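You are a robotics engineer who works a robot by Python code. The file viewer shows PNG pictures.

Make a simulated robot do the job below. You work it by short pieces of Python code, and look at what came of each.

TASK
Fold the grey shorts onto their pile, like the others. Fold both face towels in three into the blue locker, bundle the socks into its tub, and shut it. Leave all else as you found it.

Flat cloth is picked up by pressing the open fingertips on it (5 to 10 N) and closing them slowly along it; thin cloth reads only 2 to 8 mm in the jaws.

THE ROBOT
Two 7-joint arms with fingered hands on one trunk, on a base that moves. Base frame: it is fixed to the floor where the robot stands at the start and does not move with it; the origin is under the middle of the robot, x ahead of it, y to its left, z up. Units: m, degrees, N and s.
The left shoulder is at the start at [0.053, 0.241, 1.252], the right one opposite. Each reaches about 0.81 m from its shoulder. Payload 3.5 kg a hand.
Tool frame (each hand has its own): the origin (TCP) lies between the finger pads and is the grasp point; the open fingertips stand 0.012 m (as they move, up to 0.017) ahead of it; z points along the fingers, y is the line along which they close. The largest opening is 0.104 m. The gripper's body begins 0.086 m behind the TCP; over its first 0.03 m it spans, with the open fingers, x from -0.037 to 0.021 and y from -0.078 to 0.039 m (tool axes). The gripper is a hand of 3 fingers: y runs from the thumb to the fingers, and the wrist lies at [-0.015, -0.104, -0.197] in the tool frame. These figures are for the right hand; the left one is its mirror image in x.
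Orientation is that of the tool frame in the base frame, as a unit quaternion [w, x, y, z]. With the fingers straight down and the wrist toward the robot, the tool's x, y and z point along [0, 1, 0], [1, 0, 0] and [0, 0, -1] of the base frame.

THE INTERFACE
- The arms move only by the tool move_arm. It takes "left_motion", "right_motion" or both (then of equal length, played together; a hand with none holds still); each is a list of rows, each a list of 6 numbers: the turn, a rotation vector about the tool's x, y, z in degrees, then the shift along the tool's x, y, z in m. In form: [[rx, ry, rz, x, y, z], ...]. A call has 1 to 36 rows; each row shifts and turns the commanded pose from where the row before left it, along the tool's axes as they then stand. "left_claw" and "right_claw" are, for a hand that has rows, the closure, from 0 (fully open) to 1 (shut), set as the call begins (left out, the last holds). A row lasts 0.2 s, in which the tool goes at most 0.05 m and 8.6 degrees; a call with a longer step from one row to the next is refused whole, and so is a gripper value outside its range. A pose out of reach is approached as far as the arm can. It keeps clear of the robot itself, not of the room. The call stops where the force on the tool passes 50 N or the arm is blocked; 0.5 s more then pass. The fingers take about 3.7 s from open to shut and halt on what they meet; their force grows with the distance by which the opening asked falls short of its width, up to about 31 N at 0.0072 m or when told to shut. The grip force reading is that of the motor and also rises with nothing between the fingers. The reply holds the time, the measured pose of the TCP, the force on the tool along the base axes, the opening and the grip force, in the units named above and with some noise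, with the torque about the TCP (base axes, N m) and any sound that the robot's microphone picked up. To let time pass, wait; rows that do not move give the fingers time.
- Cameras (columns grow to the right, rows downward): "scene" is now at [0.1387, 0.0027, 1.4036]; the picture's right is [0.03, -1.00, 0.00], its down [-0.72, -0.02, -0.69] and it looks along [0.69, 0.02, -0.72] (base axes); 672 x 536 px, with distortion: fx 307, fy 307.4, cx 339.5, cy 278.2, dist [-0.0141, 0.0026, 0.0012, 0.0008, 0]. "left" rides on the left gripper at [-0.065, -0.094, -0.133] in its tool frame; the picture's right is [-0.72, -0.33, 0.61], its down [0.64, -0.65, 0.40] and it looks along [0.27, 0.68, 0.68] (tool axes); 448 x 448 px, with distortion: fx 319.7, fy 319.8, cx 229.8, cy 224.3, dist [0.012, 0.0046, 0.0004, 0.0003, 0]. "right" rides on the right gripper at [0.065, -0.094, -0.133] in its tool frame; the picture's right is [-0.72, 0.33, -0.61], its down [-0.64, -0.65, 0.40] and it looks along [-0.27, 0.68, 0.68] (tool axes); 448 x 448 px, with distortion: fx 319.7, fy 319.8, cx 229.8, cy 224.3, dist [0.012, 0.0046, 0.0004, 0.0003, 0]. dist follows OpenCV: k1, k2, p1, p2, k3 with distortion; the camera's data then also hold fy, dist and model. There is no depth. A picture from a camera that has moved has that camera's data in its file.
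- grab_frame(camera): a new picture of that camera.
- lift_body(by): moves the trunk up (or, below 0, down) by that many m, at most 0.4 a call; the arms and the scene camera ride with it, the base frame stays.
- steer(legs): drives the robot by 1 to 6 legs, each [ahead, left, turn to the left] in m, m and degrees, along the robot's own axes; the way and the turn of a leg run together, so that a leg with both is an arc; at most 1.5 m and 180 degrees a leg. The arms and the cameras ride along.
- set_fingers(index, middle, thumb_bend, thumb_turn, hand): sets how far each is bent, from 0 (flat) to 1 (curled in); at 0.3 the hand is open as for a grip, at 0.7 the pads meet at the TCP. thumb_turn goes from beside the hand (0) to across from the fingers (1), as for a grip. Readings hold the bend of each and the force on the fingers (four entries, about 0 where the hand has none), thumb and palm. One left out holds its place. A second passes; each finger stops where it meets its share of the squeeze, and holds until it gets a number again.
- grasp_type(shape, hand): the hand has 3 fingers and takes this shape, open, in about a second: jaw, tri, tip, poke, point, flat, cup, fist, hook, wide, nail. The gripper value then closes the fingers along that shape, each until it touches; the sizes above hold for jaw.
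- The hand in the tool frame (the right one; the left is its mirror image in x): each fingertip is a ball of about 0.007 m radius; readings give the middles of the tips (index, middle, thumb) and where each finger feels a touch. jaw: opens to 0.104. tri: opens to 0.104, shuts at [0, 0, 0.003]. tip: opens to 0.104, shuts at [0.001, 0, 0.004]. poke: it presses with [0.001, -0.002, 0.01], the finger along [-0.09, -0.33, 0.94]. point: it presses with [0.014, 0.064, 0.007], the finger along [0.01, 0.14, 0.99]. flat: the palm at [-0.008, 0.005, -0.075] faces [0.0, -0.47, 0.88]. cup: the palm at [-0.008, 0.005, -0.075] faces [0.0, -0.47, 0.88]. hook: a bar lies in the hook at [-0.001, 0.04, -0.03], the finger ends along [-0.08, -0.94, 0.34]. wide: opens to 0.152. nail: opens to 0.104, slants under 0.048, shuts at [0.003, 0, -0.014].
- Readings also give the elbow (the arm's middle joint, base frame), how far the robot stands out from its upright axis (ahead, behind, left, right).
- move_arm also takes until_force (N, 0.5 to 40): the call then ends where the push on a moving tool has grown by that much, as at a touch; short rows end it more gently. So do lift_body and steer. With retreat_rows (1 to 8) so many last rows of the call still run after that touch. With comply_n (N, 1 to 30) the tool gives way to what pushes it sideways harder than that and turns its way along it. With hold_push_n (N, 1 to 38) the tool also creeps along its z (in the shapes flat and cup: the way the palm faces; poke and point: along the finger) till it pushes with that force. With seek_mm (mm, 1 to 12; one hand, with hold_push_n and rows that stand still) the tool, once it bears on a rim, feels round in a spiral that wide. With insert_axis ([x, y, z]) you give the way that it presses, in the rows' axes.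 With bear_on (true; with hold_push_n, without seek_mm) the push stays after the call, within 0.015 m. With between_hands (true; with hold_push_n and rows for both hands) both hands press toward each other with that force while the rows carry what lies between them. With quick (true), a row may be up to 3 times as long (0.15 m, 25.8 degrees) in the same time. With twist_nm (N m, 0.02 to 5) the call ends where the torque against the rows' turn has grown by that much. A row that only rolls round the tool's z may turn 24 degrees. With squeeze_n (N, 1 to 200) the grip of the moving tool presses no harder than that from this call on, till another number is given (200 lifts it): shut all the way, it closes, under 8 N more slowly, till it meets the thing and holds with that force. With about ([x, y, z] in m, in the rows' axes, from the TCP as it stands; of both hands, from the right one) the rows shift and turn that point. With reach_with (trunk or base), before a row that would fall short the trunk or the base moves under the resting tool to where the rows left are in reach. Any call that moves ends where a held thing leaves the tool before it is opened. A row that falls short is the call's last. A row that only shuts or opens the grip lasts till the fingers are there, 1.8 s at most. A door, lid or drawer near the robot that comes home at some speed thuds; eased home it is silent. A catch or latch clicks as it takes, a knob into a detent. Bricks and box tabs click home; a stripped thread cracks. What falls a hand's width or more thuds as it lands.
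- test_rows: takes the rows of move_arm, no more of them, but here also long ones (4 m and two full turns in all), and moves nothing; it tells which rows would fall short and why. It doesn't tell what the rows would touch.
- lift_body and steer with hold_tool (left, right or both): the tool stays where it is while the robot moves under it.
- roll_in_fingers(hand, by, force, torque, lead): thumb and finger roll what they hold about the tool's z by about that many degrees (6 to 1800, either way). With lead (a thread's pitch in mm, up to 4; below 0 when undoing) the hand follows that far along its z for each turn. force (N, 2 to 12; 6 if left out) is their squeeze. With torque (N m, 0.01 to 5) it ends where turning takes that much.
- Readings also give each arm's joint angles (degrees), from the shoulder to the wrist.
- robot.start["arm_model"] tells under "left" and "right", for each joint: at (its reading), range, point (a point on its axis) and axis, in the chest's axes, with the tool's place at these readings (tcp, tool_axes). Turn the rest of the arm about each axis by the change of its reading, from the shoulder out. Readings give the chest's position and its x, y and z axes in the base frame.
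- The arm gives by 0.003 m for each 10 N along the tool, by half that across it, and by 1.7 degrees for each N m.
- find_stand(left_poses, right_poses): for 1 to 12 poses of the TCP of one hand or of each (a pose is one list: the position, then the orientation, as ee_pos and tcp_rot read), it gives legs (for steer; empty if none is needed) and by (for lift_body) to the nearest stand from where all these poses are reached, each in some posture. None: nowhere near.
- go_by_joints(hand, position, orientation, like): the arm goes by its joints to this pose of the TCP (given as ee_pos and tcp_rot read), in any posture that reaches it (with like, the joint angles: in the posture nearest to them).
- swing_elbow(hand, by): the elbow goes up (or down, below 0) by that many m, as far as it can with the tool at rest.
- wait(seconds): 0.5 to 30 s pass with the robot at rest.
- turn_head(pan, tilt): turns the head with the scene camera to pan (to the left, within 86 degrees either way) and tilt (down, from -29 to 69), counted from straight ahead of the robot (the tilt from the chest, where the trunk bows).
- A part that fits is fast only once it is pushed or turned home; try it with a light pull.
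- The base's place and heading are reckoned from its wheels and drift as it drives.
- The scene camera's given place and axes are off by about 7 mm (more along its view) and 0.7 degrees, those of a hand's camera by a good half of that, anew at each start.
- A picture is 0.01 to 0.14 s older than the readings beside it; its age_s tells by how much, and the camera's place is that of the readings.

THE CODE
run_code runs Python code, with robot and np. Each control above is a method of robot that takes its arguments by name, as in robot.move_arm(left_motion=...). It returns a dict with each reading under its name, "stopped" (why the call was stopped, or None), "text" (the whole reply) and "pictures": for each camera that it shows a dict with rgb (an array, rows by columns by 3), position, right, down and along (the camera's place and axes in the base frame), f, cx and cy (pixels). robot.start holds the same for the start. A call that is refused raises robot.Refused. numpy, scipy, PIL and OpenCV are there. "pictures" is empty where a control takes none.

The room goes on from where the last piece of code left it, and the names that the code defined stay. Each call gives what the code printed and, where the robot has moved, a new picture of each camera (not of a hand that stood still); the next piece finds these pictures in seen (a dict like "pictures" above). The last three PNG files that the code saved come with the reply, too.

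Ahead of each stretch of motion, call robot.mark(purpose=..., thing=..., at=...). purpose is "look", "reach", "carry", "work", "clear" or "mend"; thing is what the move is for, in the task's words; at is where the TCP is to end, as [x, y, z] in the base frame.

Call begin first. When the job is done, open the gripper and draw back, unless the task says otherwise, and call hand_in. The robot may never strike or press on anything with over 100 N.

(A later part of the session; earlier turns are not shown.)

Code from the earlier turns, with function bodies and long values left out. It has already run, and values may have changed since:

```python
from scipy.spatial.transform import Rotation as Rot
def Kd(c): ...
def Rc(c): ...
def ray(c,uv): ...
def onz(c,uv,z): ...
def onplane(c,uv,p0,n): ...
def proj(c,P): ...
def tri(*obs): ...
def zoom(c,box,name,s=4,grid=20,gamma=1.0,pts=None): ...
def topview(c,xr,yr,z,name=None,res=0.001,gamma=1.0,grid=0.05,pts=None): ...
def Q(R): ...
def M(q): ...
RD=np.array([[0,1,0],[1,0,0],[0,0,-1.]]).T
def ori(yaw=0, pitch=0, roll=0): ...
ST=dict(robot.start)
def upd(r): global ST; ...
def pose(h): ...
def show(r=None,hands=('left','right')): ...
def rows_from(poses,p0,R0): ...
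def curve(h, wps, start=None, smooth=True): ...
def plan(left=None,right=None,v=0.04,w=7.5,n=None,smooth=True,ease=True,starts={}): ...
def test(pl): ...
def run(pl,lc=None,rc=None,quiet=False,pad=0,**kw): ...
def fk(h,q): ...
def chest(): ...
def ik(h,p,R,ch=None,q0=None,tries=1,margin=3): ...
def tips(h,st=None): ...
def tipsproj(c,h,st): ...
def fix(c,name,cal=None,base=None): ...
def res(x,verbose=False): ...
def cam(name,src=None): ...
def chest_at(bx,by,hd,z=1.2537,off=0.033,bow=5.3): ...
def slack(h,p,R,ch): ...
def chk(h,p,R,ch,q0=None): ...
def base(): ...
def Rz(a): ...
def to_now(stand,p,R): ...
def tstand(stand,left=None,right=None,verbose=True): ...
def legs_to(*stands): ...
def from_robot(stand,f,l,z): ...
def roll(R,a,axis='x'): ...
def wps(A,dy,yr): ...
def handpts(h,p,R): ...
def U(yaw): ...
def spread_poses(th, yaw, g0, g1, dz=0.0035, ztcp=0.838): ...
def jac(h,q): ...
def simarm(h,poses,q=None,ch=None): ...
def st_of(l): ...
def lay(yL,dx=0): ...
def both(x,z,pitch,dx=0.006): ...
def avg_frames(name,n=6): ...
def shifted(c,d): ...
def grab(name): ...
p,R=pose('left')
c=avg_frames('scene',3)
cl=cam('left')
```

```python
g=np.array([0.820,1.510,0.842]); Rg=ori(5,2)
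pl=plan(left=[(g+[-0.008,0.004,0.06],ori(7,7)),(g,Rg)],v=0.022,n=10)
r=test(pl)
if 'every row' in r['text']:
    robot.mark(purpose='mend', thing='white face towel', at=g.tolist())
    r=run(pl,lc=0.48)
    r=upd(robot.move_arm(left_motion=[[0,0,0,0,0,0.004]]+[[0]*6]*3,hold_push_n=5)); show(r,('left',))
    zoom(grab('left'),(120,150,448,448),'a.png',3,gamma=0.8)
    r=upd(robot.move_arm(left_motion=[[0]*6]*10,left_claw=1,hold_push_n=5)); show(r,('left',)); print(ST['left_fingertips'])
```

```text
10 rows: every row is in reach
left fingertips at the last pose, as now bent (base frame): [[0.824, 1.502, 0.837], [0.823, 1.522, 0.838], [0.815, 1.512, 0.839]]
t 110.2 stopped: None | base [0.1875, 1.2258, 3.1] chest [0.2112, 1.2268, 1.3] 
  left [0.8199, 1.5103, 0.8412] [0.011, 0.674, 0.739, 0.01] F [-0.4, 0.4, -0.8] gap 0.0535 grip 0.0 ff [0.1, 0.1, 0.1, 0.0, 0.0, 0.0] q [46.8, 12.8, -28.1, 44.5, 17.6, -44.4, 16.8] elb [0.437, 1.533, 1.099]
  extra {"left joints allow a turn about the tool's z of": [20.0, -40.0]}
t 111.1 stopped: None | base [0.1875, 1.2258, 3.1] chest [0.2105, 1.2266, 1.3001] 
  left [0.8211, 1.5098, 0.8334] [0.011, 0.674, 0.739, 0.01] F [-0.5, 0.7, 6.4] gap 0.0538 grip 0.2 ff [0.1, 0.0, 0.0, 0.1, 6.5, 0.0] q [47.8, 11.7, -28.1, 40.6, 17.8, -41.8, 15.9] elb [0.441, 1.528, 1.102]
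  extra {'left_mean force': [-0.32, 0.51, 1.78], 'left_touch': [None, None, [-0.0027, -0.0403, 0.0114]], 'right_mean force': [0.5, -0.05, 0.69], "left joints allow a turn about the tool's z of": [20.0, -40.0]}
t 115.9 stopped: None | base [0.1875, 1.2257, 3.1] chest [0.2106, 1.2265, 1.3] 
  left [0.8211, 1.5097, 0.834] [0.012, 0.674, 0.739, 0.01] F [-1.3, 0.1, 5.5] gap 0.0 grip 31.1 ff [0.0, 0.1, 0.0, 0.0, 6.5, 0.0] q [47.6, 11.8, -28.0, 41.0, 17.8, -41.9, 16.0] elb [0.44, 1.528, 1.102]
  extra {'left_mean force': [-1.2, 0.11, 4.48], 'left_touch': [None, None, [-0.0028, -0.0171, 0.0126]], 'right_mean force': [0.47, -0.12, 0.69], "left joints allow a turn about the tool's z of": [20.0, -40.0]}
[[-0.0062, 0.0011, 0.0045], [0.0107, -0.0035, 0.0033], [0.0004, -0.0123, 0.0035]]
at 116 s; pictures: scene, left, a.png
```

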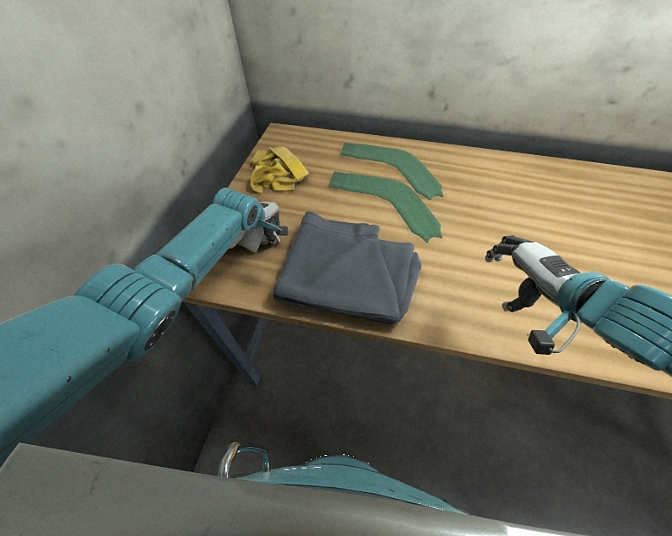

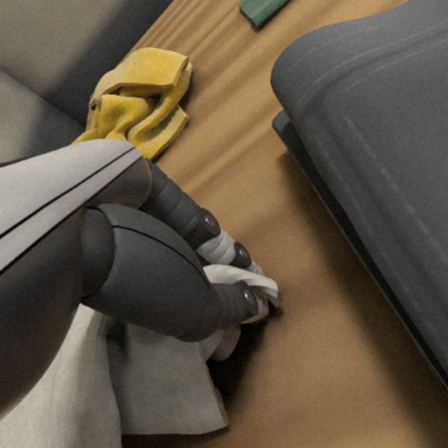

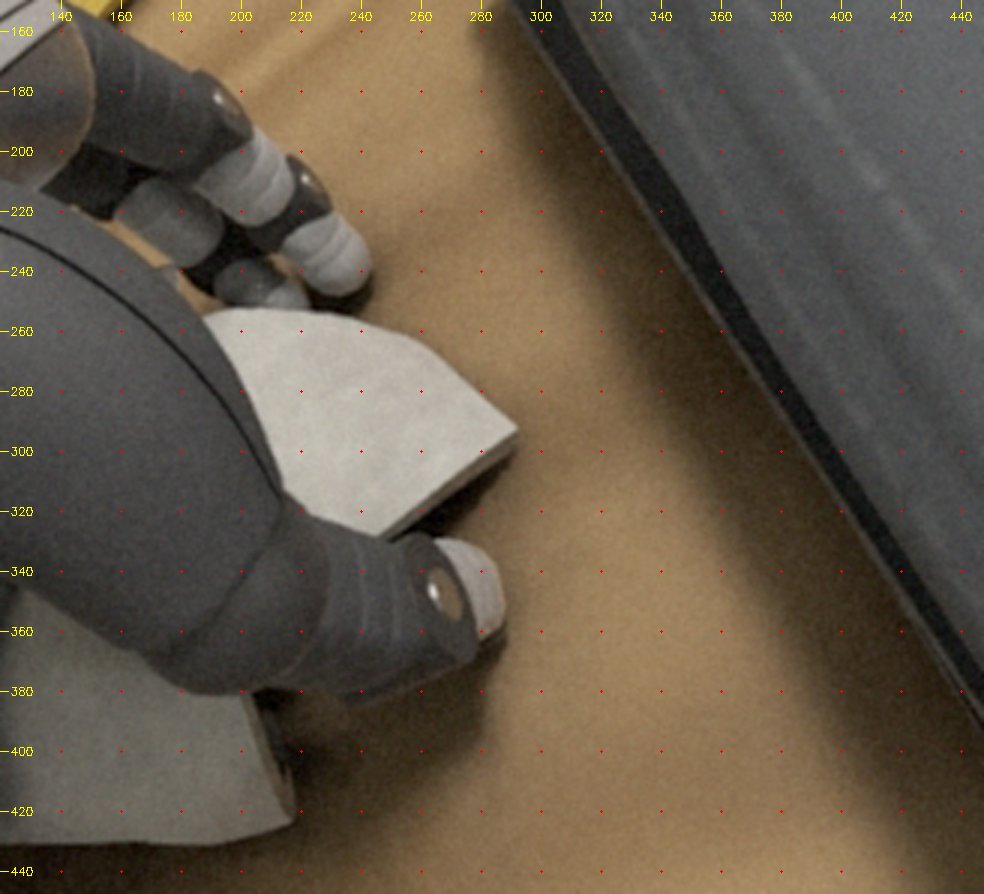

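```python
pl=plan(left=[([0.818,1.53,0.95],ori(3,10)),([0.79,1.54,1.15],ori(-5,30)),([0.77,1.52,1.31],ori(-10,45))],v=0.035)
r=test(pl); o=simarm('left',pl['left'][1]); print(max(P[3][1] for q,P in o),o[-1][0].round())
if 'every row' in r['text'] and max(P[3][1] for q,P in o)<1.68:
    robot.mark(purpose='carry', thing='white face towel', at=[0.77,1.52,1.31])
    r=run(pl)
```

```text
15 rows: every row is in reach
left fingertips at the last pose, as now bent (base frame): [[0.771, 1.512, 1.304], [0.771, 1.529, 1.302], [0.763, 1.52, 1.295]]
1.6556059193087147 [ 52.  37. -11. 113.  37. -66.  17.]
t 119.4 stopped: None | base [0.1875, 1.2257, 3.1] chest [0.2113, 1.2268, 1.3001] 
  left [0.7686, 1.5187, 1.3068] [0.293, 0.708, 0.594, 0.246] F [-1.2, 0.6, -1.0] gap 0.0 grip 30.6 ff [0.0, 0.0, 0.0, 0.1, 0.0, 0.1] q [51.2, 37.2, -11.2, 113.9, 36.6, -66.0, 17.5] elb [0.407, 1.656, 1.155]
  extra {"left joints allow a turn about the tool's z of": [190.0, -130.0]}
at 119 s; pictures: scene, left
```

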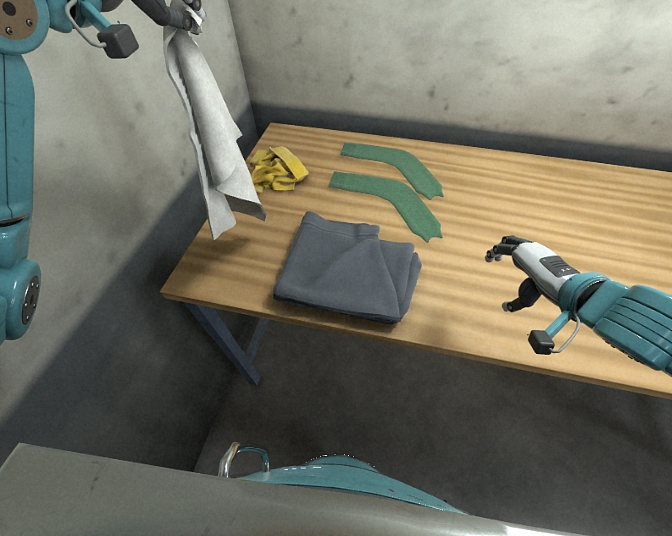

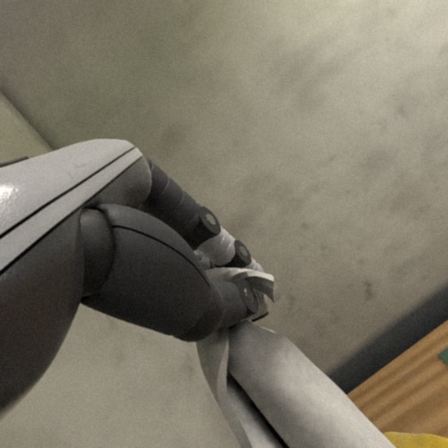

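```python
c=avg_frames('scene',2); S12=c
zoom(c,(140,0,300,260),'a.png',4,gamma=0.9)
pb=onplane(c,[(214,239),(265,220),(242,135)],[0.76,0,0],[1,0,0]); print(pb)
if pb[:,2].min()>0.885:
    robot.mark(purpose='carry', thing='white face towel', at=[0.76,0.86,1.31])
    r=upd(robot.turn_head(pan=0,tilt=42))
    r=upd(robot.steer(legs=legs_to((0.15,0.72,0))))
    p,R=pose('left')
    pl=plan(left=[([0.72,0.85,1.30],ori(-35,45))],v=0.02); test(pl); r=run(pl)
```

```text
[[0.76   1.6412 0.8621]
 [0.76   1.4894 0.9542]
 [0.76   1.4899 1.1497]]
at 124 s; pictures: a.png
```

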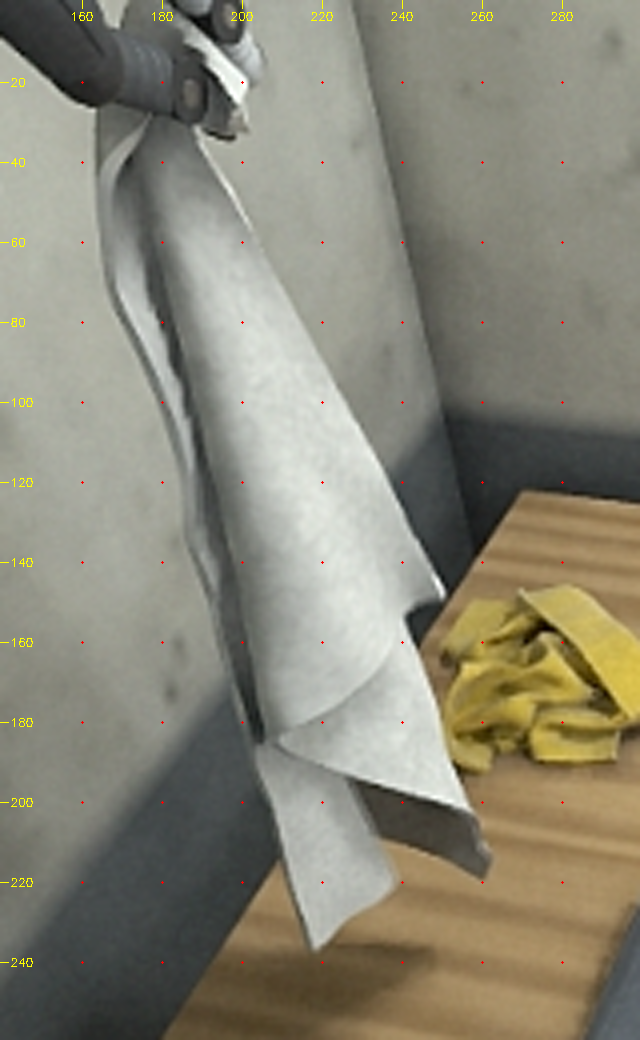

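```python
robot.mark(purpose='carry', thing='white face towel', at=[0.73,0.86,1.35])
pl=plan(left=[([0.77,1.50,1.355],ori(-14,46)),([0.76,1.39,1.36],ori(-32,48))],v=0.02); r=test(pl)
if 'every row' in r['text']:
    r=run(pl,quiet=True)
    r=upd(robot.turn_head(pan=0,tilt=38))
    r=upd(robot.steer(legs=legs_to((0.15,0.72,0)))); show(r)
```

```text
10 rows: every row is in reach
left fingertips at the last pose, as now bent (base frame): [[0.76, 1.381, 1.358], [0.766, 1.399, 1.355], [0.756, 1.392, 1.348]]
t 130.9 stopped: None | base [0.1465, 0.7248, 0.1] chest [0.1715, 0.7258, 1.3001] 
  left [0.7283, 0.8581, 1.3588] [0.36, 0.811, 0.422, 0.187] F [-0.8, 0.6, -2.0] gap 0.0 grip 31.4 ff [0.0, 0.1, 0.0, 0.1, 0.0, 0.0] q [63.0, 28.0, -18.3, 108.3, 51.6, -64.0, 9.1] elb [0.439, 1.1, 1.184]
  right [0.6087, 0.4945, 0.9901] [0.105, 0.587, 0.79, 0.138] F [0.7, -0.2, 0.5] gap 0.0711 grip 0.1 ff [0.0, 0.0, 0.1, 0.0, 0.0, 0.0] q [24.0, 62.2, -44.4, 126.7, 14.7, -46.8, 52.6] elb [0.264, 0.228, 1.157]
at 131 s; pictures: scene, right, left
```

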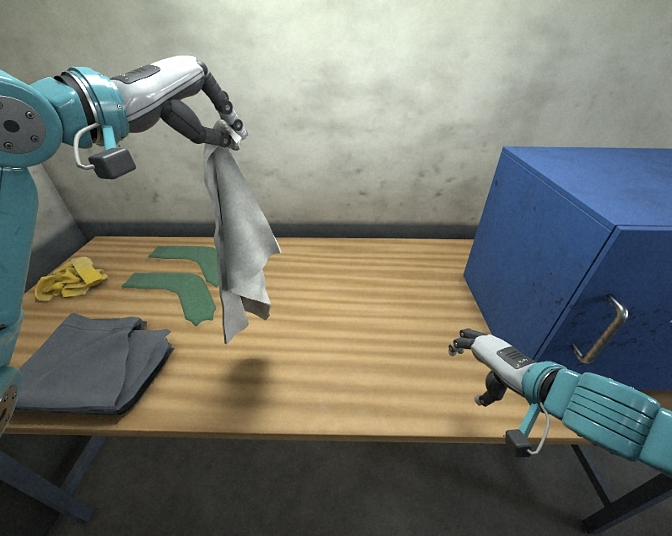

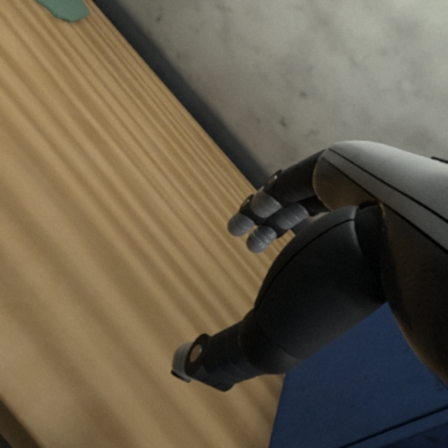

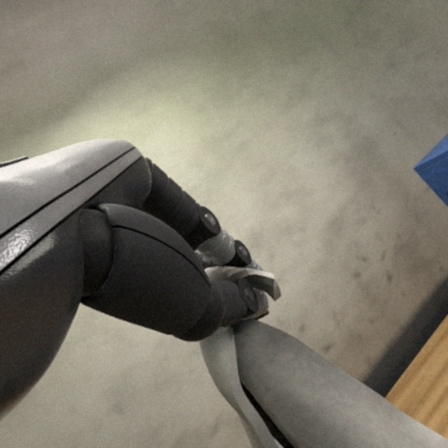

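```python
c=cam('scene'); est=onplane(c,(280,252),[0.74,0,0],[1,0,0]); print(est, onplane(c,(226,343),[0.72,0,0],[1,0,0]))
Rg=roll(ori(10,0),60); pre=est-Rg[:,2]*0.11
pl=plan(right=[(pre,Rg)]); r=test(pl); print([P[3] for q,P in simarm('right',pl['right'][1])][-1])
if 'every row' in r['text']:
    robot.mark(purpose='reach', thing='white face towel', at=est.tolist())
    r=run(pl,rc=0.25)
```

```text
[0.74   0.823  1.1612] [0.72   0.9622 0.943 ]
10 rows: every row is in reach
right fingertips at the last pose, as now bent (base frame): [[0.781, 0.738, 1.226], [0.785, 0.73, 1.212], [0.697, 0.727, 1.208]]
[0.4422 0.3866 1.161 ]
t 137.6 stopped: None | base [0.1465, 0.7245, 0.1] chest [0.1712, 0.7256, 1.3005] 
  right [0.7397, 0.7274, 1.2168] [-0.321, 0.557, 0.664, 0.383] F [-0.4, 1.1, 2.9] gap 0.0764 grip 0.1 ff [0.0, 0.0, 0.0, 0.1, 0.0, 0.0] q [60.6, 22.4, -40.0, 89.6, 64.4, -49.0, 54.1] elb [0.442, 0.387, 1.162]
  extra {"right joints allow a turn about the tool's z of": [110.0, -80.0]}
at 138 s; pictures: scene, right
```

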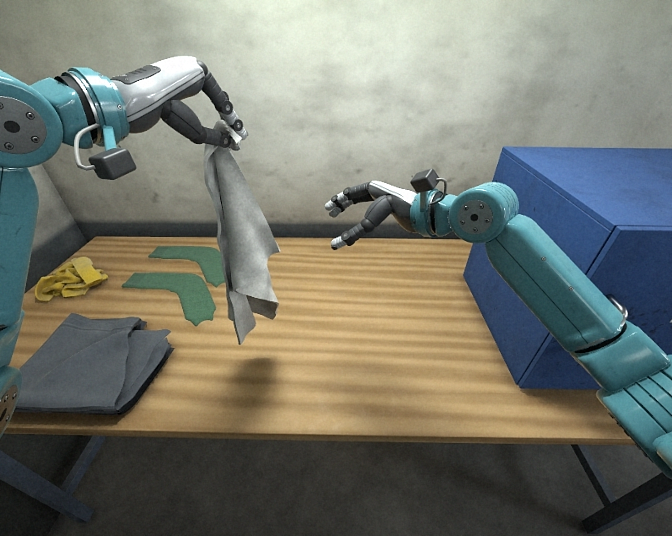

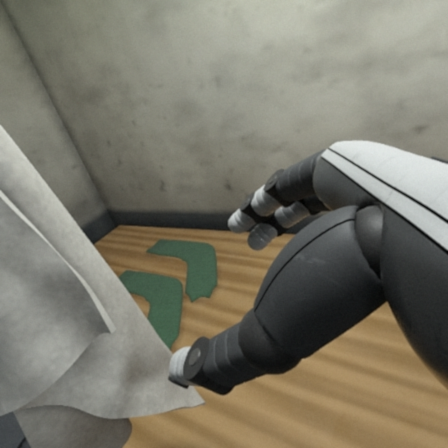

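```python
r=upd(robot.wait(seconds=2))
c=grab('scene'); cr=grab('right')
zoom(c,(180,110,360,360),'a.png',4,gamma=1.1)
zoom(cr,(0,110,280,448),'b.png',3,gamma=1.1)
c_b=grab('scene'); print(np.abs(c_b['rgb'][110:360,180:300].astype(int)-c['rgb'][110:360,180:300]).max())
```

```text
14
at 140 s; pictures: scene, a.png, b.png
```

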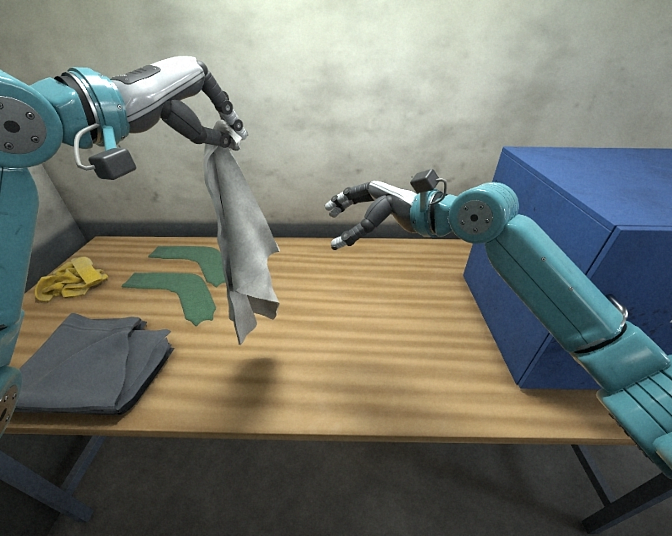

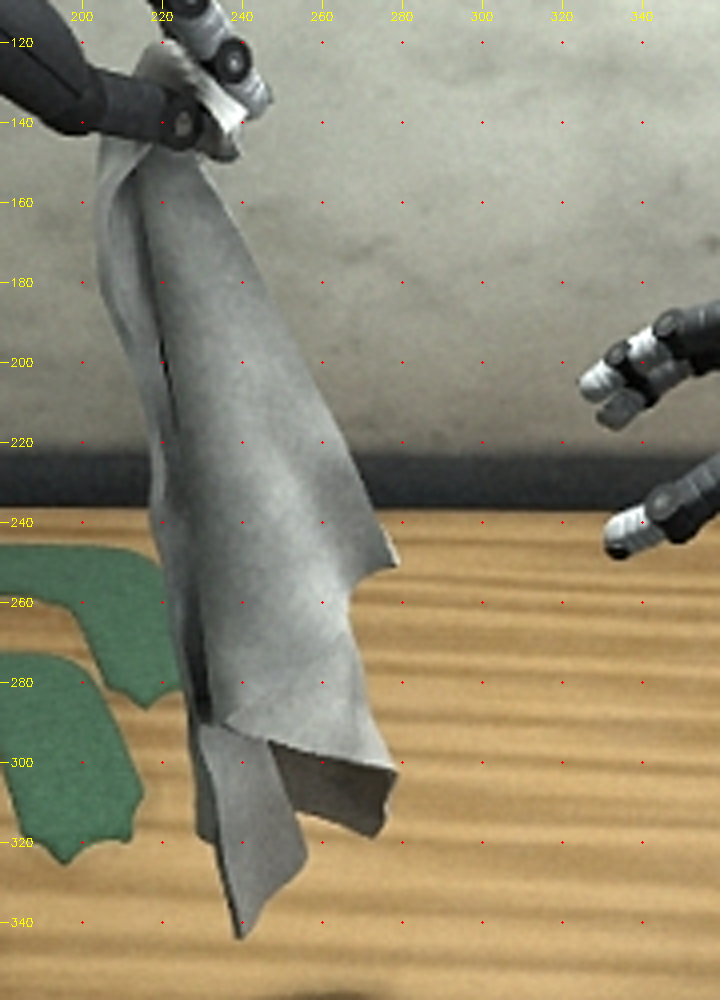

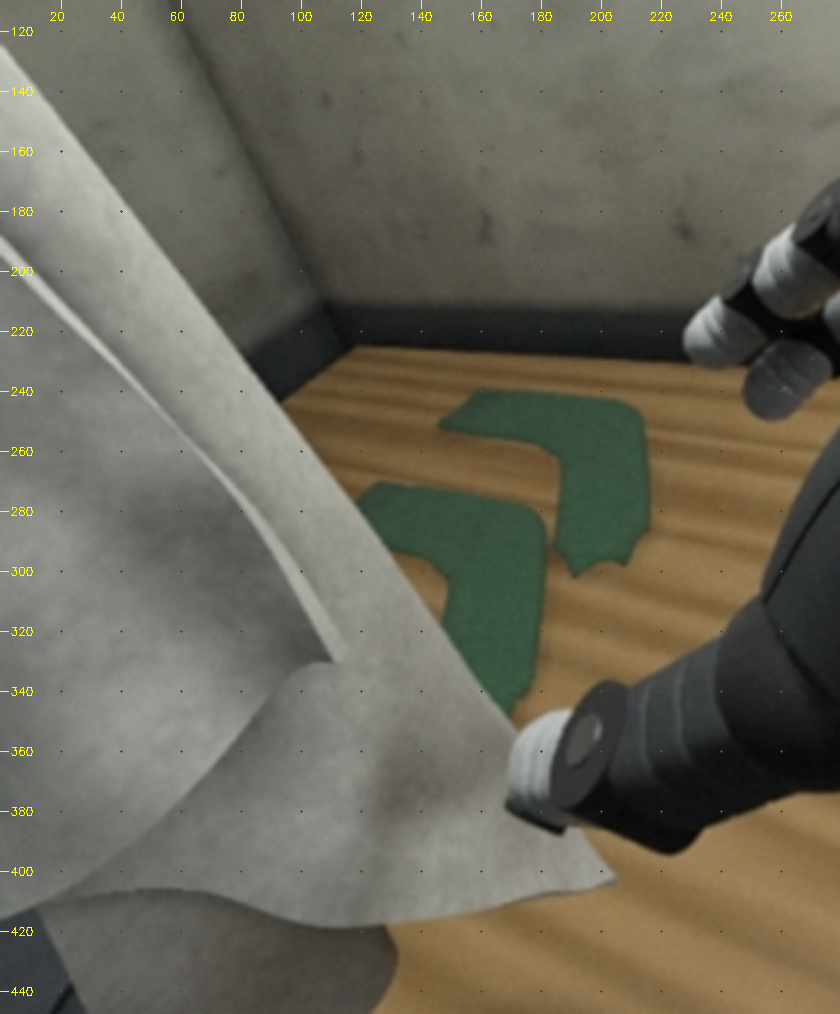

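```python
P,e=tri((c,(279,251)),(cr,(113,329))); print(P,e,np.linalg.norm(P-pose('left')[0]))
P2,e=tri((c,(279,302.5)),(cr,(205,403))); print(P2,e,np.linalg.norm(P2-pose('left')[0]))
P3,e=tri((c,(234,289)),(cr,(8,411))); print(P3,e)
def curve_match(c1,uv,c2,poly):
    poly=np.array(poly,float); d=np.concatenate([np.linspace(poly[i],poly[i+1],30) for i in range(len(poly)-1)])
    rs=[tri((c1,uv),(c2,q)) for q in d]; k=int(np.argmin([np.abs(e).sum() for p,e in rs])); return rs[k][0],d[k].round(),rs[k][1]
for uv in ((113,329),(95,298),(70,265),(30,220),(0,190)):
    print('edge up',curve_match(cr,uv,c,[(279,251),(274,238),(266,220),(256,201),(244,175),(232,152)]))
for uv in ((103,331),(88,345),(70,366),(45,391)):
    print('edge low',curve_match(cr,uv,c,[(279,251),(272,252),(267,257),(262,268),(252,279),(236,289)]))
```

```text
[0.7184 0.8194 1.1776] [[0.0, 0.0], [-0.0, -0.1]] 0.18547355654260597
[0.7745 0.843  1.0017] [[2.8, 2.6], [-4.3, -6.9]] 0.36037262813172405
[0.6573 0.8846 1.146 ] [[0.4, 0.6], [-0.4, -1.5]]
edge up (array([0.7184, 0.8194, 1.1776]), array([279., 251.]), [[-0.0, -0.1], [0.0, 0.0]])
edge up (array([0.7217, 0.8256, 1.2022]), array([274., 237.]), [[0.1, 0.4], [-0.1, -0.2]])
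edge up (array([0.7224, 0.8329, 1.2297]), array([267., 222.]), [[-0.0, -0.0], [0.0, 0.0]])
edge up (array([0.7209, 0.8433, 1.2646]), array([256., 202.]), [[0.1, 0.4], [-0.0, -0.2]])
edge up (array([0.7182, 0.8485, 1.2872]), array([250., 188.]), [[-0.0, -0.2], [0.0, 0.1]])
edge low (array([0.7132, 0.8223, 1.1805]), array([277., 251.]), [[0.0, 0.0], [-0.0, -0.0]])
edge low (array([0.7074, 0.8413, 1.1671]), array([266., 260.]), [[-0.0, -0.1], [0.0, 0.0]])
edge low (array([0.6916, 0.8446, 1.1632]), array([262., 268.]), [[-0.0, -0.1], [0.0, 0.0]])
edge low (array([0.6773, 0.8715, 1.1434]), array([246., 283.]), [[-0.0, -0.0], [0.0, 0.0]])
at 140 s; pictures: none, as the robot has not moved
```

```python
g=np.array([0.707,0.836,1.188]); Rg=Rz(25)@roll(ori(0,0),66)
print(Rg)
pl=plan(right=[(g-Rg[:,2]*0.06,Rg),(g,Rg)],v=0.02); r=test(pl)
if 'every row' in r['text']:
    robot.mark(purpose='reach', thing='white face towel', at=g.tolist())
    r=run(pl,rc=0.58)
    zoom(grab('right'),(60,130,360,448),'a.png',3,gamma=1.1)
```

```text
[[-0.1719  0.9063 -0.3861]
 [ 0.3686  0.4226  0.828 ]
 [ 0.9135  0.     -0.4067]]
8 rows: every row is in reach
right fingertips at the last pose, as now bent (base frame): [[0.746, 0.862, 1.192], [0.749, 0.855, 1.177], [0.663, 0.819, 1.188]]
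t 142.2 stopped: None | base [0.1465, 0.7245, 0.1] chest [0.1713, 0.7258, 1.3005] 
  right [0.7069, 0.8368, 1.189] [-0.462, 0.451, 0.705, 0.294] F [0.0, 1.8, 3.5] gap 0.0431 grip 0.1 ff [0.1, 0.1, 0.0, 0.1, 0.0, 0.1] q [64.8, 4.7, -41.2, 64.8, 86.7, -55.2, 30.5] elb [0.466, 0.478, 1.172]
  extra {"right joints allow a turn about the tool's z of": [70.0, -50.0]}
at 142 s; pictures: scene, right, a.png
```

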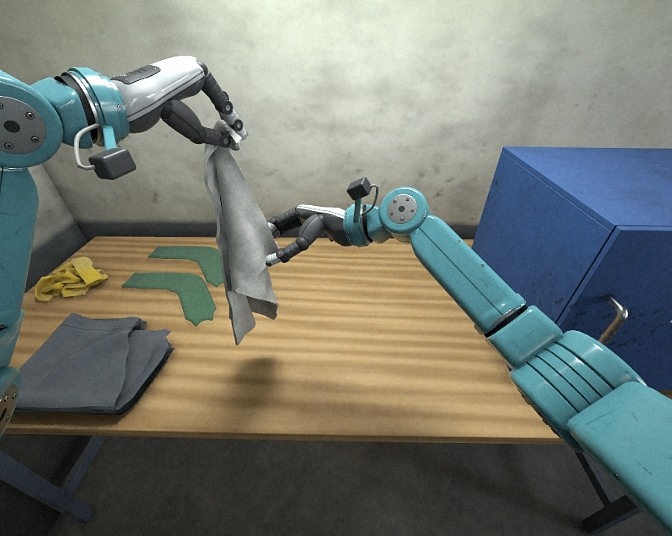

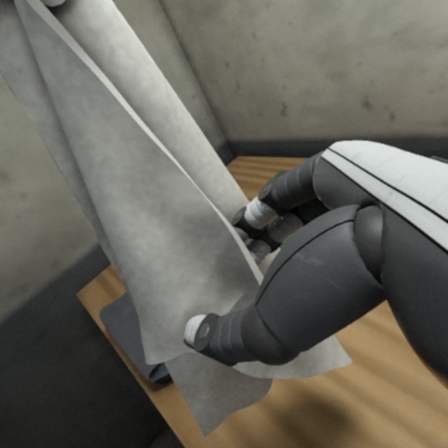

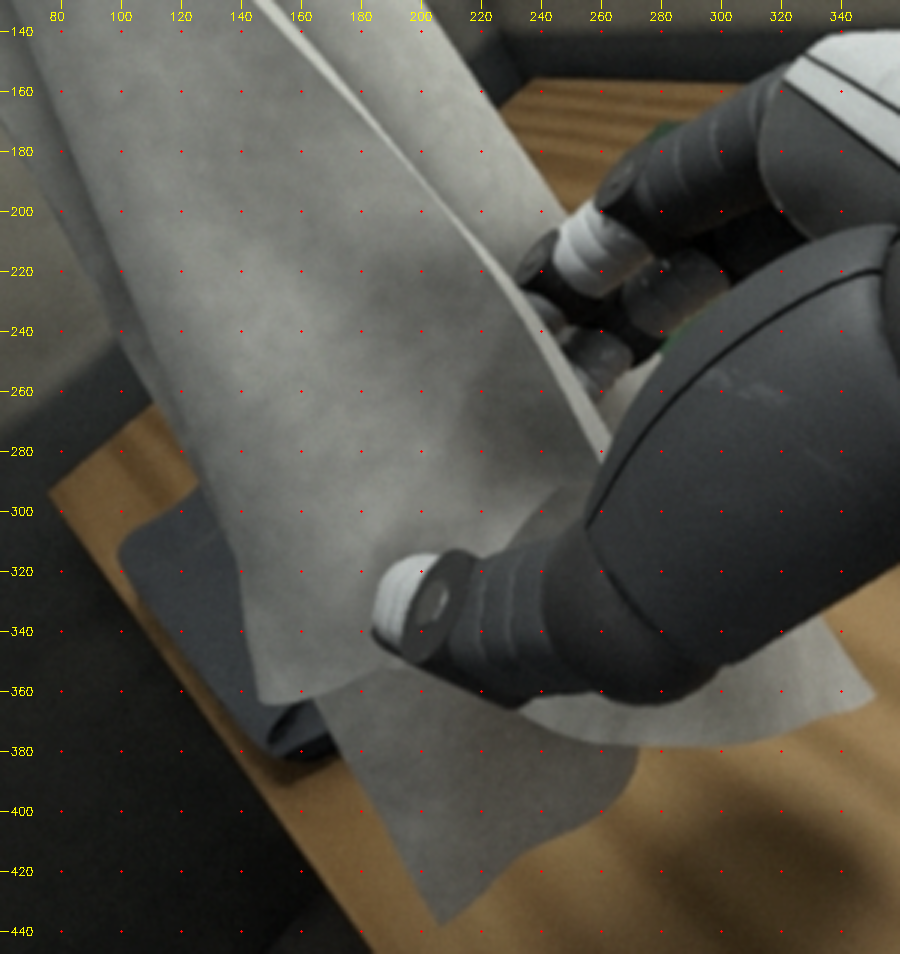

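```python
p,R=pose('right')
r=run(plan(right=[(p+R[:,2]*0.003,R)],n=9,ease=False),rc=1.0); print(ST['right_fingertips'])
zoom(grab('right'),(60,130,360,448),'a.png',3,gamma=1.1)
pL,RL=pose('left'); pR,RR=pose('right'); print(np.linalg.norm(pL-pR))
robot.mark(purpose='work', thing='white face towel', at=[0.73,0.66,1.27])
pl=plan(left=[([0.73,0.85,1.31],ori(-35,40)),([0.73,0.84,1.28],ori(-35,35))],right=[([0.72,0.73,1.205],Rz(22)@roll(ori(0,10),50)),([0.73,0.66,1.28],Rz(15)@roll(ori(0,22),30))],v=0.025)
r=test(pl); print([round(float(np.linalg.norm(a[0]-b[0])),3) for a,b in zip(pl['left'][1],pl['right'][1])])
if 'every row' in r['text']: r=run(pl)
```

```text
t 146.2 stopped: None | base [0.1465, 0.7245, 0.1] chest [0.1713, 0.7258, 1.3005] 
  right [0.7061, 0.8386, 1.1877] [-0.462, 0.452, 0.704, 0.294] F [-0.3, 1.7, 3.3] gap 0.0 grip 31.7 ff [0.0, 0.1, 0.1, 0.1, 0.0, 0.0] q [64.6, 4.6, -41.3, 64.9, 86.5, -55.1, 30.5] elb [0.465, 0.479, 1.171]
  extra {"right joints allow a turn about the tool's z of": [70.0, -40.0]}
[[0.0064, 0.0003, 0.0041], [-0.012, -0.0027, 0.0024], [0.0006, -0.0084, 0.0039]]
0.173619900933044
10 rows: every row is in reach
left fingertips at the last pose, as now bent (base frame): [[0.73, 0.832, 1.278], [0.736, 0.85, 1.276], [0.724, 0.843, 1.27]]
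right fingertips at the last pose, as now bent (base frame): [[0.731, 0.668, 1.28], [0.732, 0.653, 1.272], [0.723, 0.662, 1.274]]
[0.17, 0.163, 0.159, 0.158, 0.159, 0.162, 0.165, 0.169, 0.176, 0.18]
t 149.0 stopped: None | base [0.1465, 0.7244, 0.1] chest [0.1713, 0.7256, 1.3008] 
  left [0.7299, 0.8383, 1.2803] [0.267, 0.846, 0.442, 0.137] F [-0.3, -2.9, -0.3] gap 0.0 grip 31.3 ff [0.0, 0.1, 0.0, 0.0, 0.0, 0.0] q [61.3, 27.0, -24.9, 106.7, 49.4, -70.0, 10.7] elb [0.437, 1.092, 1.175]
  right [0.7306, 0.6601, 1.2806] [-0.087, 0.614, 0.724, 0.302] F [-0.2, 4.2, 0.9] gap 0.0 grip 31.0 ff [0.0, 0.1, 0.0, 0.1, 0.1, 0.1] q [75.7, 30.7, -45.6, 101.7, 51.1, -68.6, 58.7] elb [0.453, 0.348, 1.235]
  extra {"left joints allow a turn about the tool's z of": [170.0, -80.0], "right joints allow a turn about the tool's z of": [130.0, -110.0]}
at 149 s; pictures: scene, right, left, a.png
```

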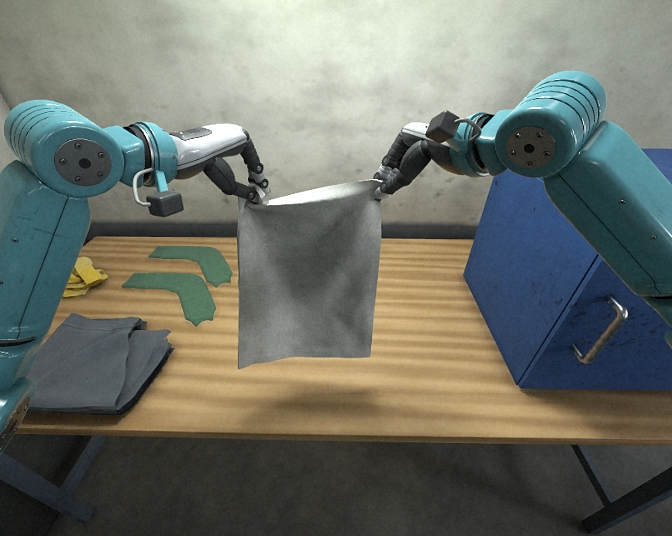

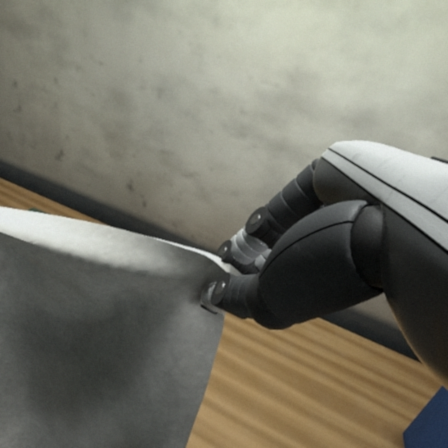

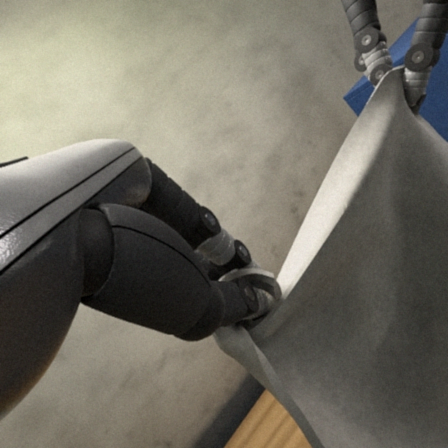

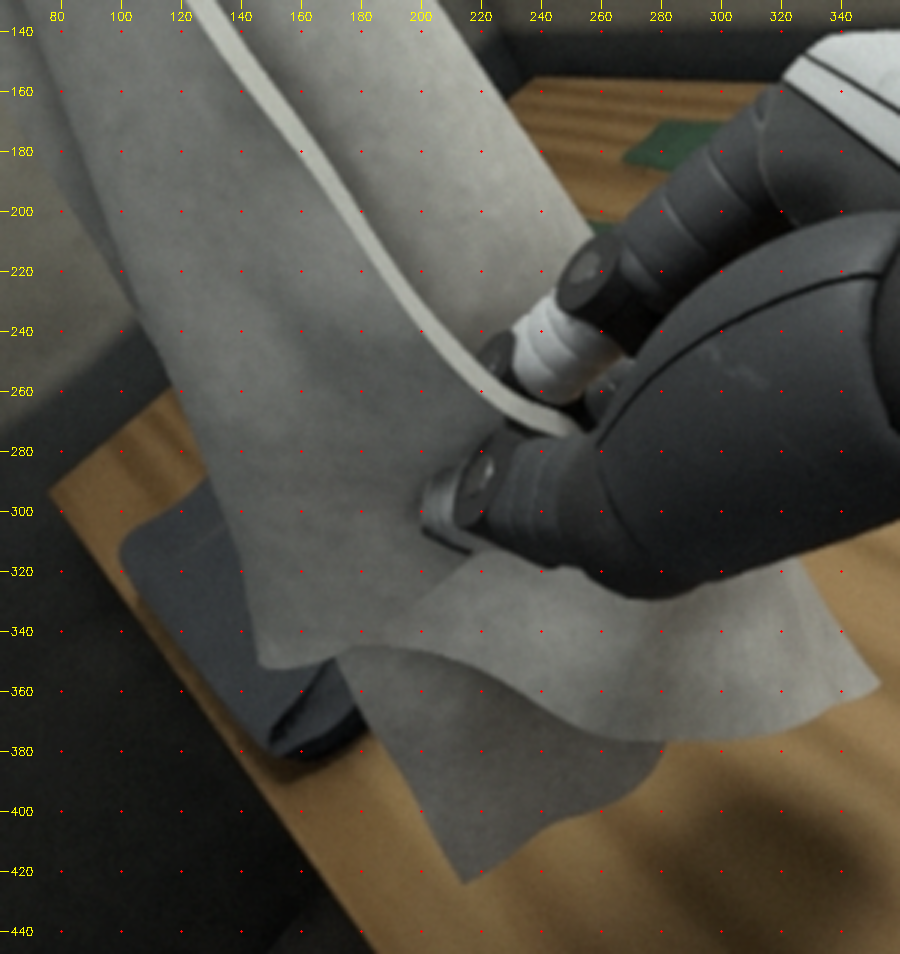

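```python
c=grab('scene'); cl=grab('left')
zoom(c,(215,150,420,380),'a.png',4,gamma=1.0)
zoom(cl,(170,40,448,448),'b.png',3,gamma=0.9)
print(onplane(c,[(239,368),(370,356),(238,225),(381,225),(267,205),(380,181)],[0.728,0,0],[1,0,0]))
```

```text
[[0.728  0.9565 0.8435]
 [0.728  0.649  0.8855]
 [0.728  0.8814 1.2218]
 [0.728  0.6519 1.2205]
 [0.728  0.8299 1.2559]
 [0.728  0.6594 1.2927]]
at 153 s; pictures: a.png, b.png
```

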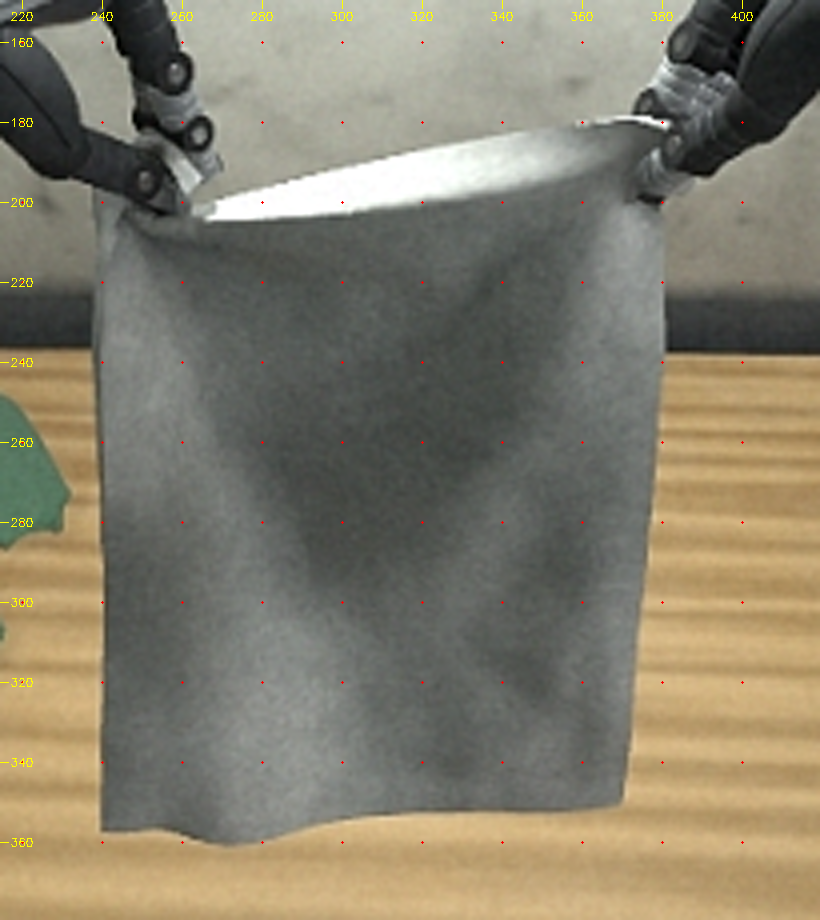

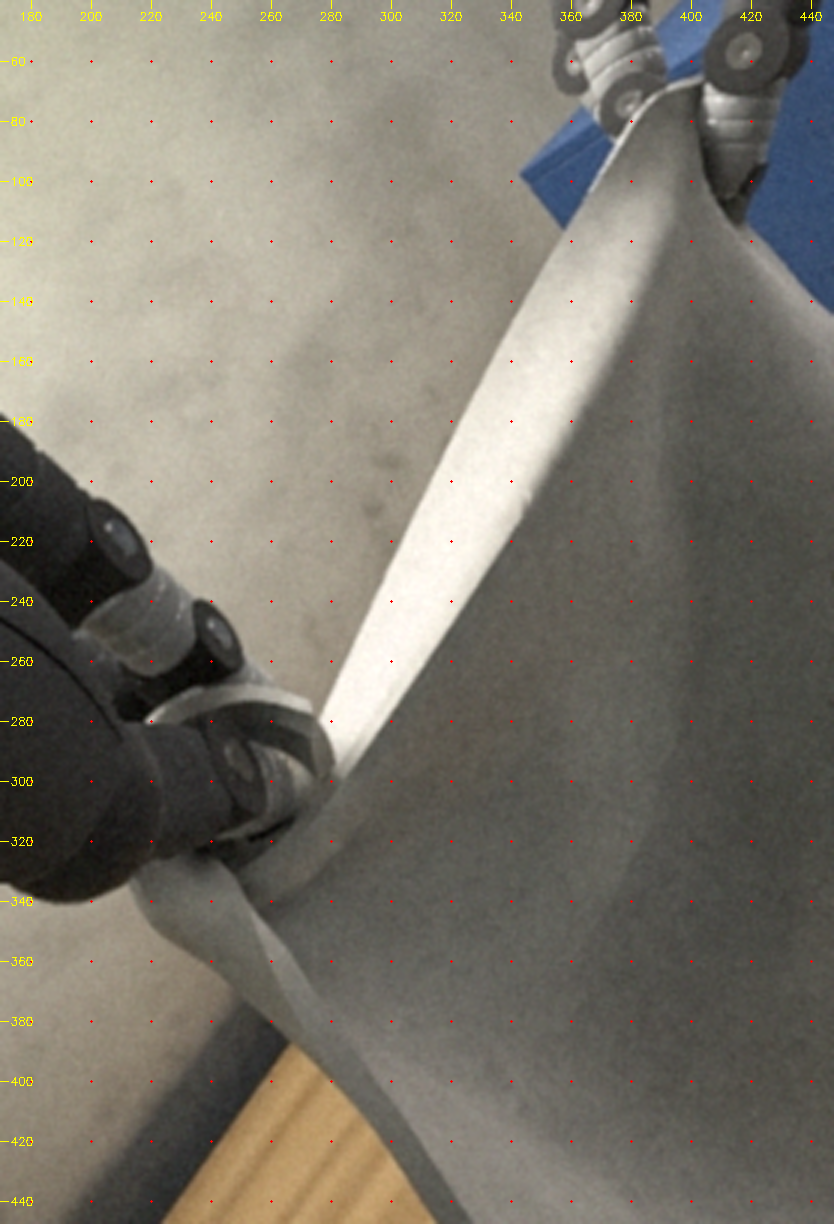

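```python
RL2=Rz(-15)@roll(ori(0,15),-75); RR2=Rz(12)@roll(ori(0,18),42)
pl=plan(left=[([0.73,0.855,1.285],RL2)],right=[([0.73,0.652,1.28],RR2)],v=0.025); r=test(pl)
print(simarm('left',pl['left'][1])[-1])
if 'every row' in r['text']:
    robot.mark(purpose='work', thing='white face towel', at=[0.73,0.855,1.285])
    r=run(pl,pad=3)
```

```text
12 rows: every row is in reach
left fingertips at the last pose, as now bent (base frame): [[0.732, 0.851, 1.291], [0.728, 0.857, 1.273], [0.719, 0.853, 1.284]]
right fingertips at the last pose, as now bent (base frame): [[0.731, 0.66, 1.282], [0.729, 0.646, 1.27], [0.722, 0.654, 1.275]]
(array([ 50.1767,  18.5973,  -3.0287,  92.8472,  71.9514, -70.2867,  47.2366]), array([[0.1916, 0.8991, 1.2995],
       [0.1917, 0.9661, 1.2995],
       [0.254 , 0.9949, 1.2405],
       [0.4194, 1.0604, 1.1233],
       [0.4993, 1.0634, 1.1719],
       [0.6251, 1.0506, 1.3128],
       [0.6585, 1.0079, 1.304 ]]))
t 156.8 stopped: None | base [0.1465, 0.7245, 0.1] chest [0.1712, 0.7257, 1.3009] 
  left [0.7297, 0.8543, 1.2842] [0.448, 0.577, 0.541, -0.416] F [0.5, -3.7, -2.5] gap 0.0 grip 30.7 ff [0.0, 0.0, 0.0, 0.0, 0.0, 0.0] q [50.2, 19.0, -3.5, 92.8, 72.3, -69.9, 47.2] elb [0.419, 1.062, 1.124]
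  right [0.7303, 0.6532, 1.2797] [-0.183, 0.623, 0.684, 0.333] F [0.0, 5.4, 1.7] gap 0.0 grip 31.1 ff [0.0, 0.0, 0.0, 0.1, 0.0, 0.0] q [72.2, 32.3, -41.8, 99.9, 57.8, -65.1, 62.5] elb [0.445, 0.34, 1.223]
  extra {'left_mean force': [0.72, -3.93, -2.62], 'right_mean force': [-0.23, 5.6, 1.63], "left joints allow a turn about the tool's z of": [90.0, -110.0], "right joints allow a turn about the tool's z of": [120.0, -110.0]}
at 157 s; pictures: scene, right, left
```

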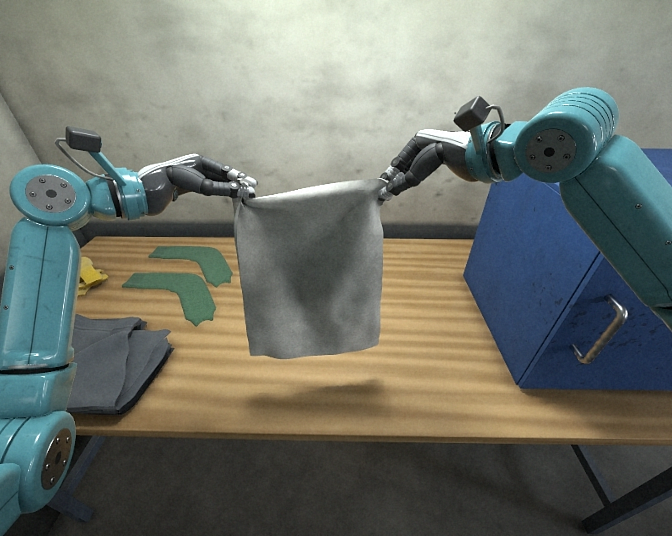

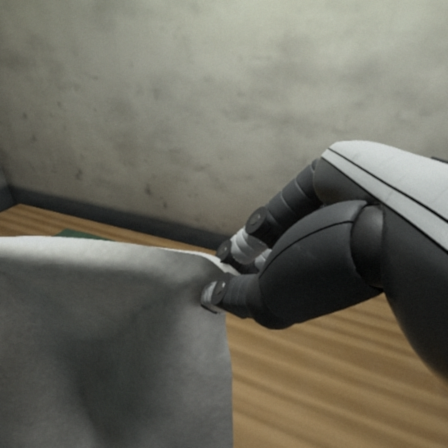

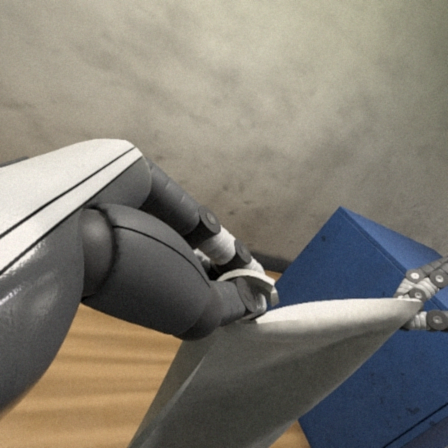

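```python
yc=0.755
def pair(x,z,pitch,sep,rl=-60,rr=45,yl=-10,yr=10):
    Ry=Rot.from_euler('y',-pitch,degrees=True).as_matrix()
    return (np.array([x,yc+sep/2,z+0.006]),Ry@Rz(yl)@roll(RD,rl)),(np.array([x,yc-sep/2,z]),Ry@Rz(yr)@roll(RD,rr))
W0=[pair(0.865,1.255,15,0.196,-68)]
W1=[pair(0.85,1.20,15,0.195,-66),pair(0.72,1.10,20,0.194,-64),pair(0.53,0.945,25,0.193)]
W2=[pair(0.585,0.95,10,0.193),pair(0.645,0.915,-5,0.192,-56),pair(0.675,0.868,-15,0.191,-52)]
W=W0+W1+W2
pl=plan(left=[w[0] for w in W],right=[w[1] for w in W],v=0.045); r=test(pl)
for h in('left','right'):
    o=simarm(h,pl[h][1]); print(h,np.min([P[3] for q,P in o],0),np.max([P[3] for q,P in o],0),o[-1][0].round(),o[-1][1][5])
```

```text
21 rows: left hand would fall short: row 4 (row 4: the arm is stretched; short by 0.012 m and 2.0 degrees; another posture of the arm reaches the last pose; with reach_with the robot looks for a place from which the rows are in reach)
left fingertips at the last pose, as now bent (base frame): [[0.68, 0.845, 0.877], [0.672, 0.858, 0.865], [0.667, 0.853, 0.875]]
right fingertips at the last pose, as now bent (base frame): [[0.675, 0.669, 0.87], [0.67, 0.655, 0.859], [0.666, 0.662, 0.868]]
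left [0.1499 1.0117 1.0065] [0.4904 1.0564 1.2794] [ 32.  14. -11.  57.  69. -65.   3.] [0.6316 1.0309 0.9991]
right [0.1994 0.3034 1.0552] [0.4909 0.4479 1.2841] [ 43.  23. -51.  61.  83. -44.  19.] [0.6341 0.4934 1.0124]
at 158 s; pictures: scene
```

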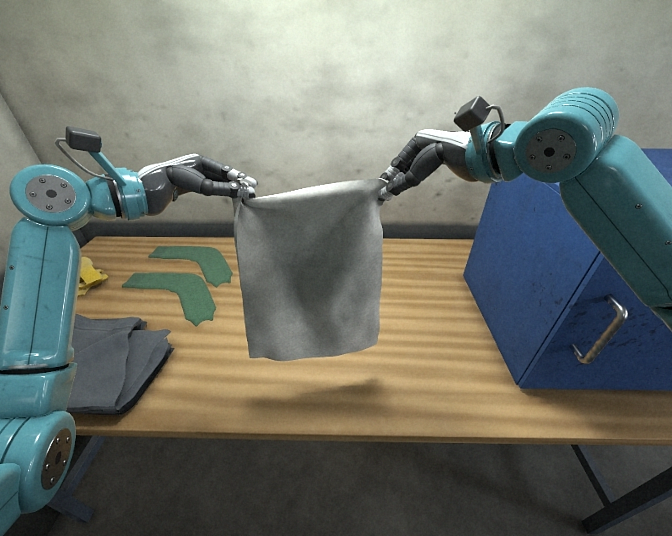

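```python
def pair(x,z,pitch,sep,rl=-60,rr=45,yl=-10,yr=10,dl=(0,0.022)):
    Ry=Rot.from_euler('y',-pitch,degrees=True).as_matrix()
    return (np.array([x+dl[0],yc+sep/2,z+dl[1]]),Ry@Rz(yl)@roll(RD,rl)),(np.array([x,yc-sep/2,z]),Ry@Rz(yr)@roll(RD,rr))
W0=[pair(0.85,1.225,28,0.196,-66,yl=-3)]
W1=[pair(0.835,1.175,28,0.195,-66,yl=-3),pair(0.715,1.085,26,0.194,-64,dl=(-0.008,0.02)),pair(0.55,0.955,25,0.193,dl=(-0.012,0.016))]
W=W0+W1
pl=plan(left=[w[0] for w in W],right=[w[1] for w in W],v=0.045); r=test(pl)
if 'every row' in r['text']:
    robot.mark(purpose='work', thing='white face towel', at=W1[-1][0][0].tolist())
    r=run(plan(left=[W0[0][0]],right=[W0[0][1]],v=0.014))
    c=grab('scene'); zoom(c,(215,150,420,380),'a.png',4)
```

```text
15 rows: every row is in reach
left fingertips at the last pose, as now bent (base frame): [[0.54, 0.847, 0.975], [0.542, 0.858, 0.96], [0.531, 0.853, 0.965]]
right fingertips at the last pose, as now bent (base frame): [[0.548, 0.668, 0.957], [0.552, 0.654, 0.946], [0.543, 0.661, 0.95]]
t 160.4 stopped: None | base [0.1465, 0.7245, 0.1] chest [0.1711, 0.7258, 1.3009] 
  left [0.8502, 0.8538, 1.247] [0.503, 0.687, 0.468, -0.237] F [0.3, -1.5, -3.0] gap 0.0 grip 31.0 ff [0.0, 0.1, 0.0, 0.0, 0.0, 0.0] q [65.9, 10.4, -2.9, 49.0, 82.1, -57.9, -10.9] elb [0.468, 1.019, 1.187]
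  right [0.8496, 0.657, 1.2246] [-0.112, 0.517, 0.757, 0.383] F [-0.1, 3.6, 2.5] gap 0.0 grip 30.8 ff [0.1, 0.0, 0.0, 0.1, 0.0, 0.0] q [72.4, 19.0, -40.6, 60.4, 77.2, -42.2, 8.8] elb [0.47, 0.404, 1.214]
  extra {"left joints allow a turn about the tool's z of": [20.0, -90.0], "right joints allow a turn about the tool's z of": [90.0, -30.0]}
at 161 s; pictures: scene, right, left, a.png
```

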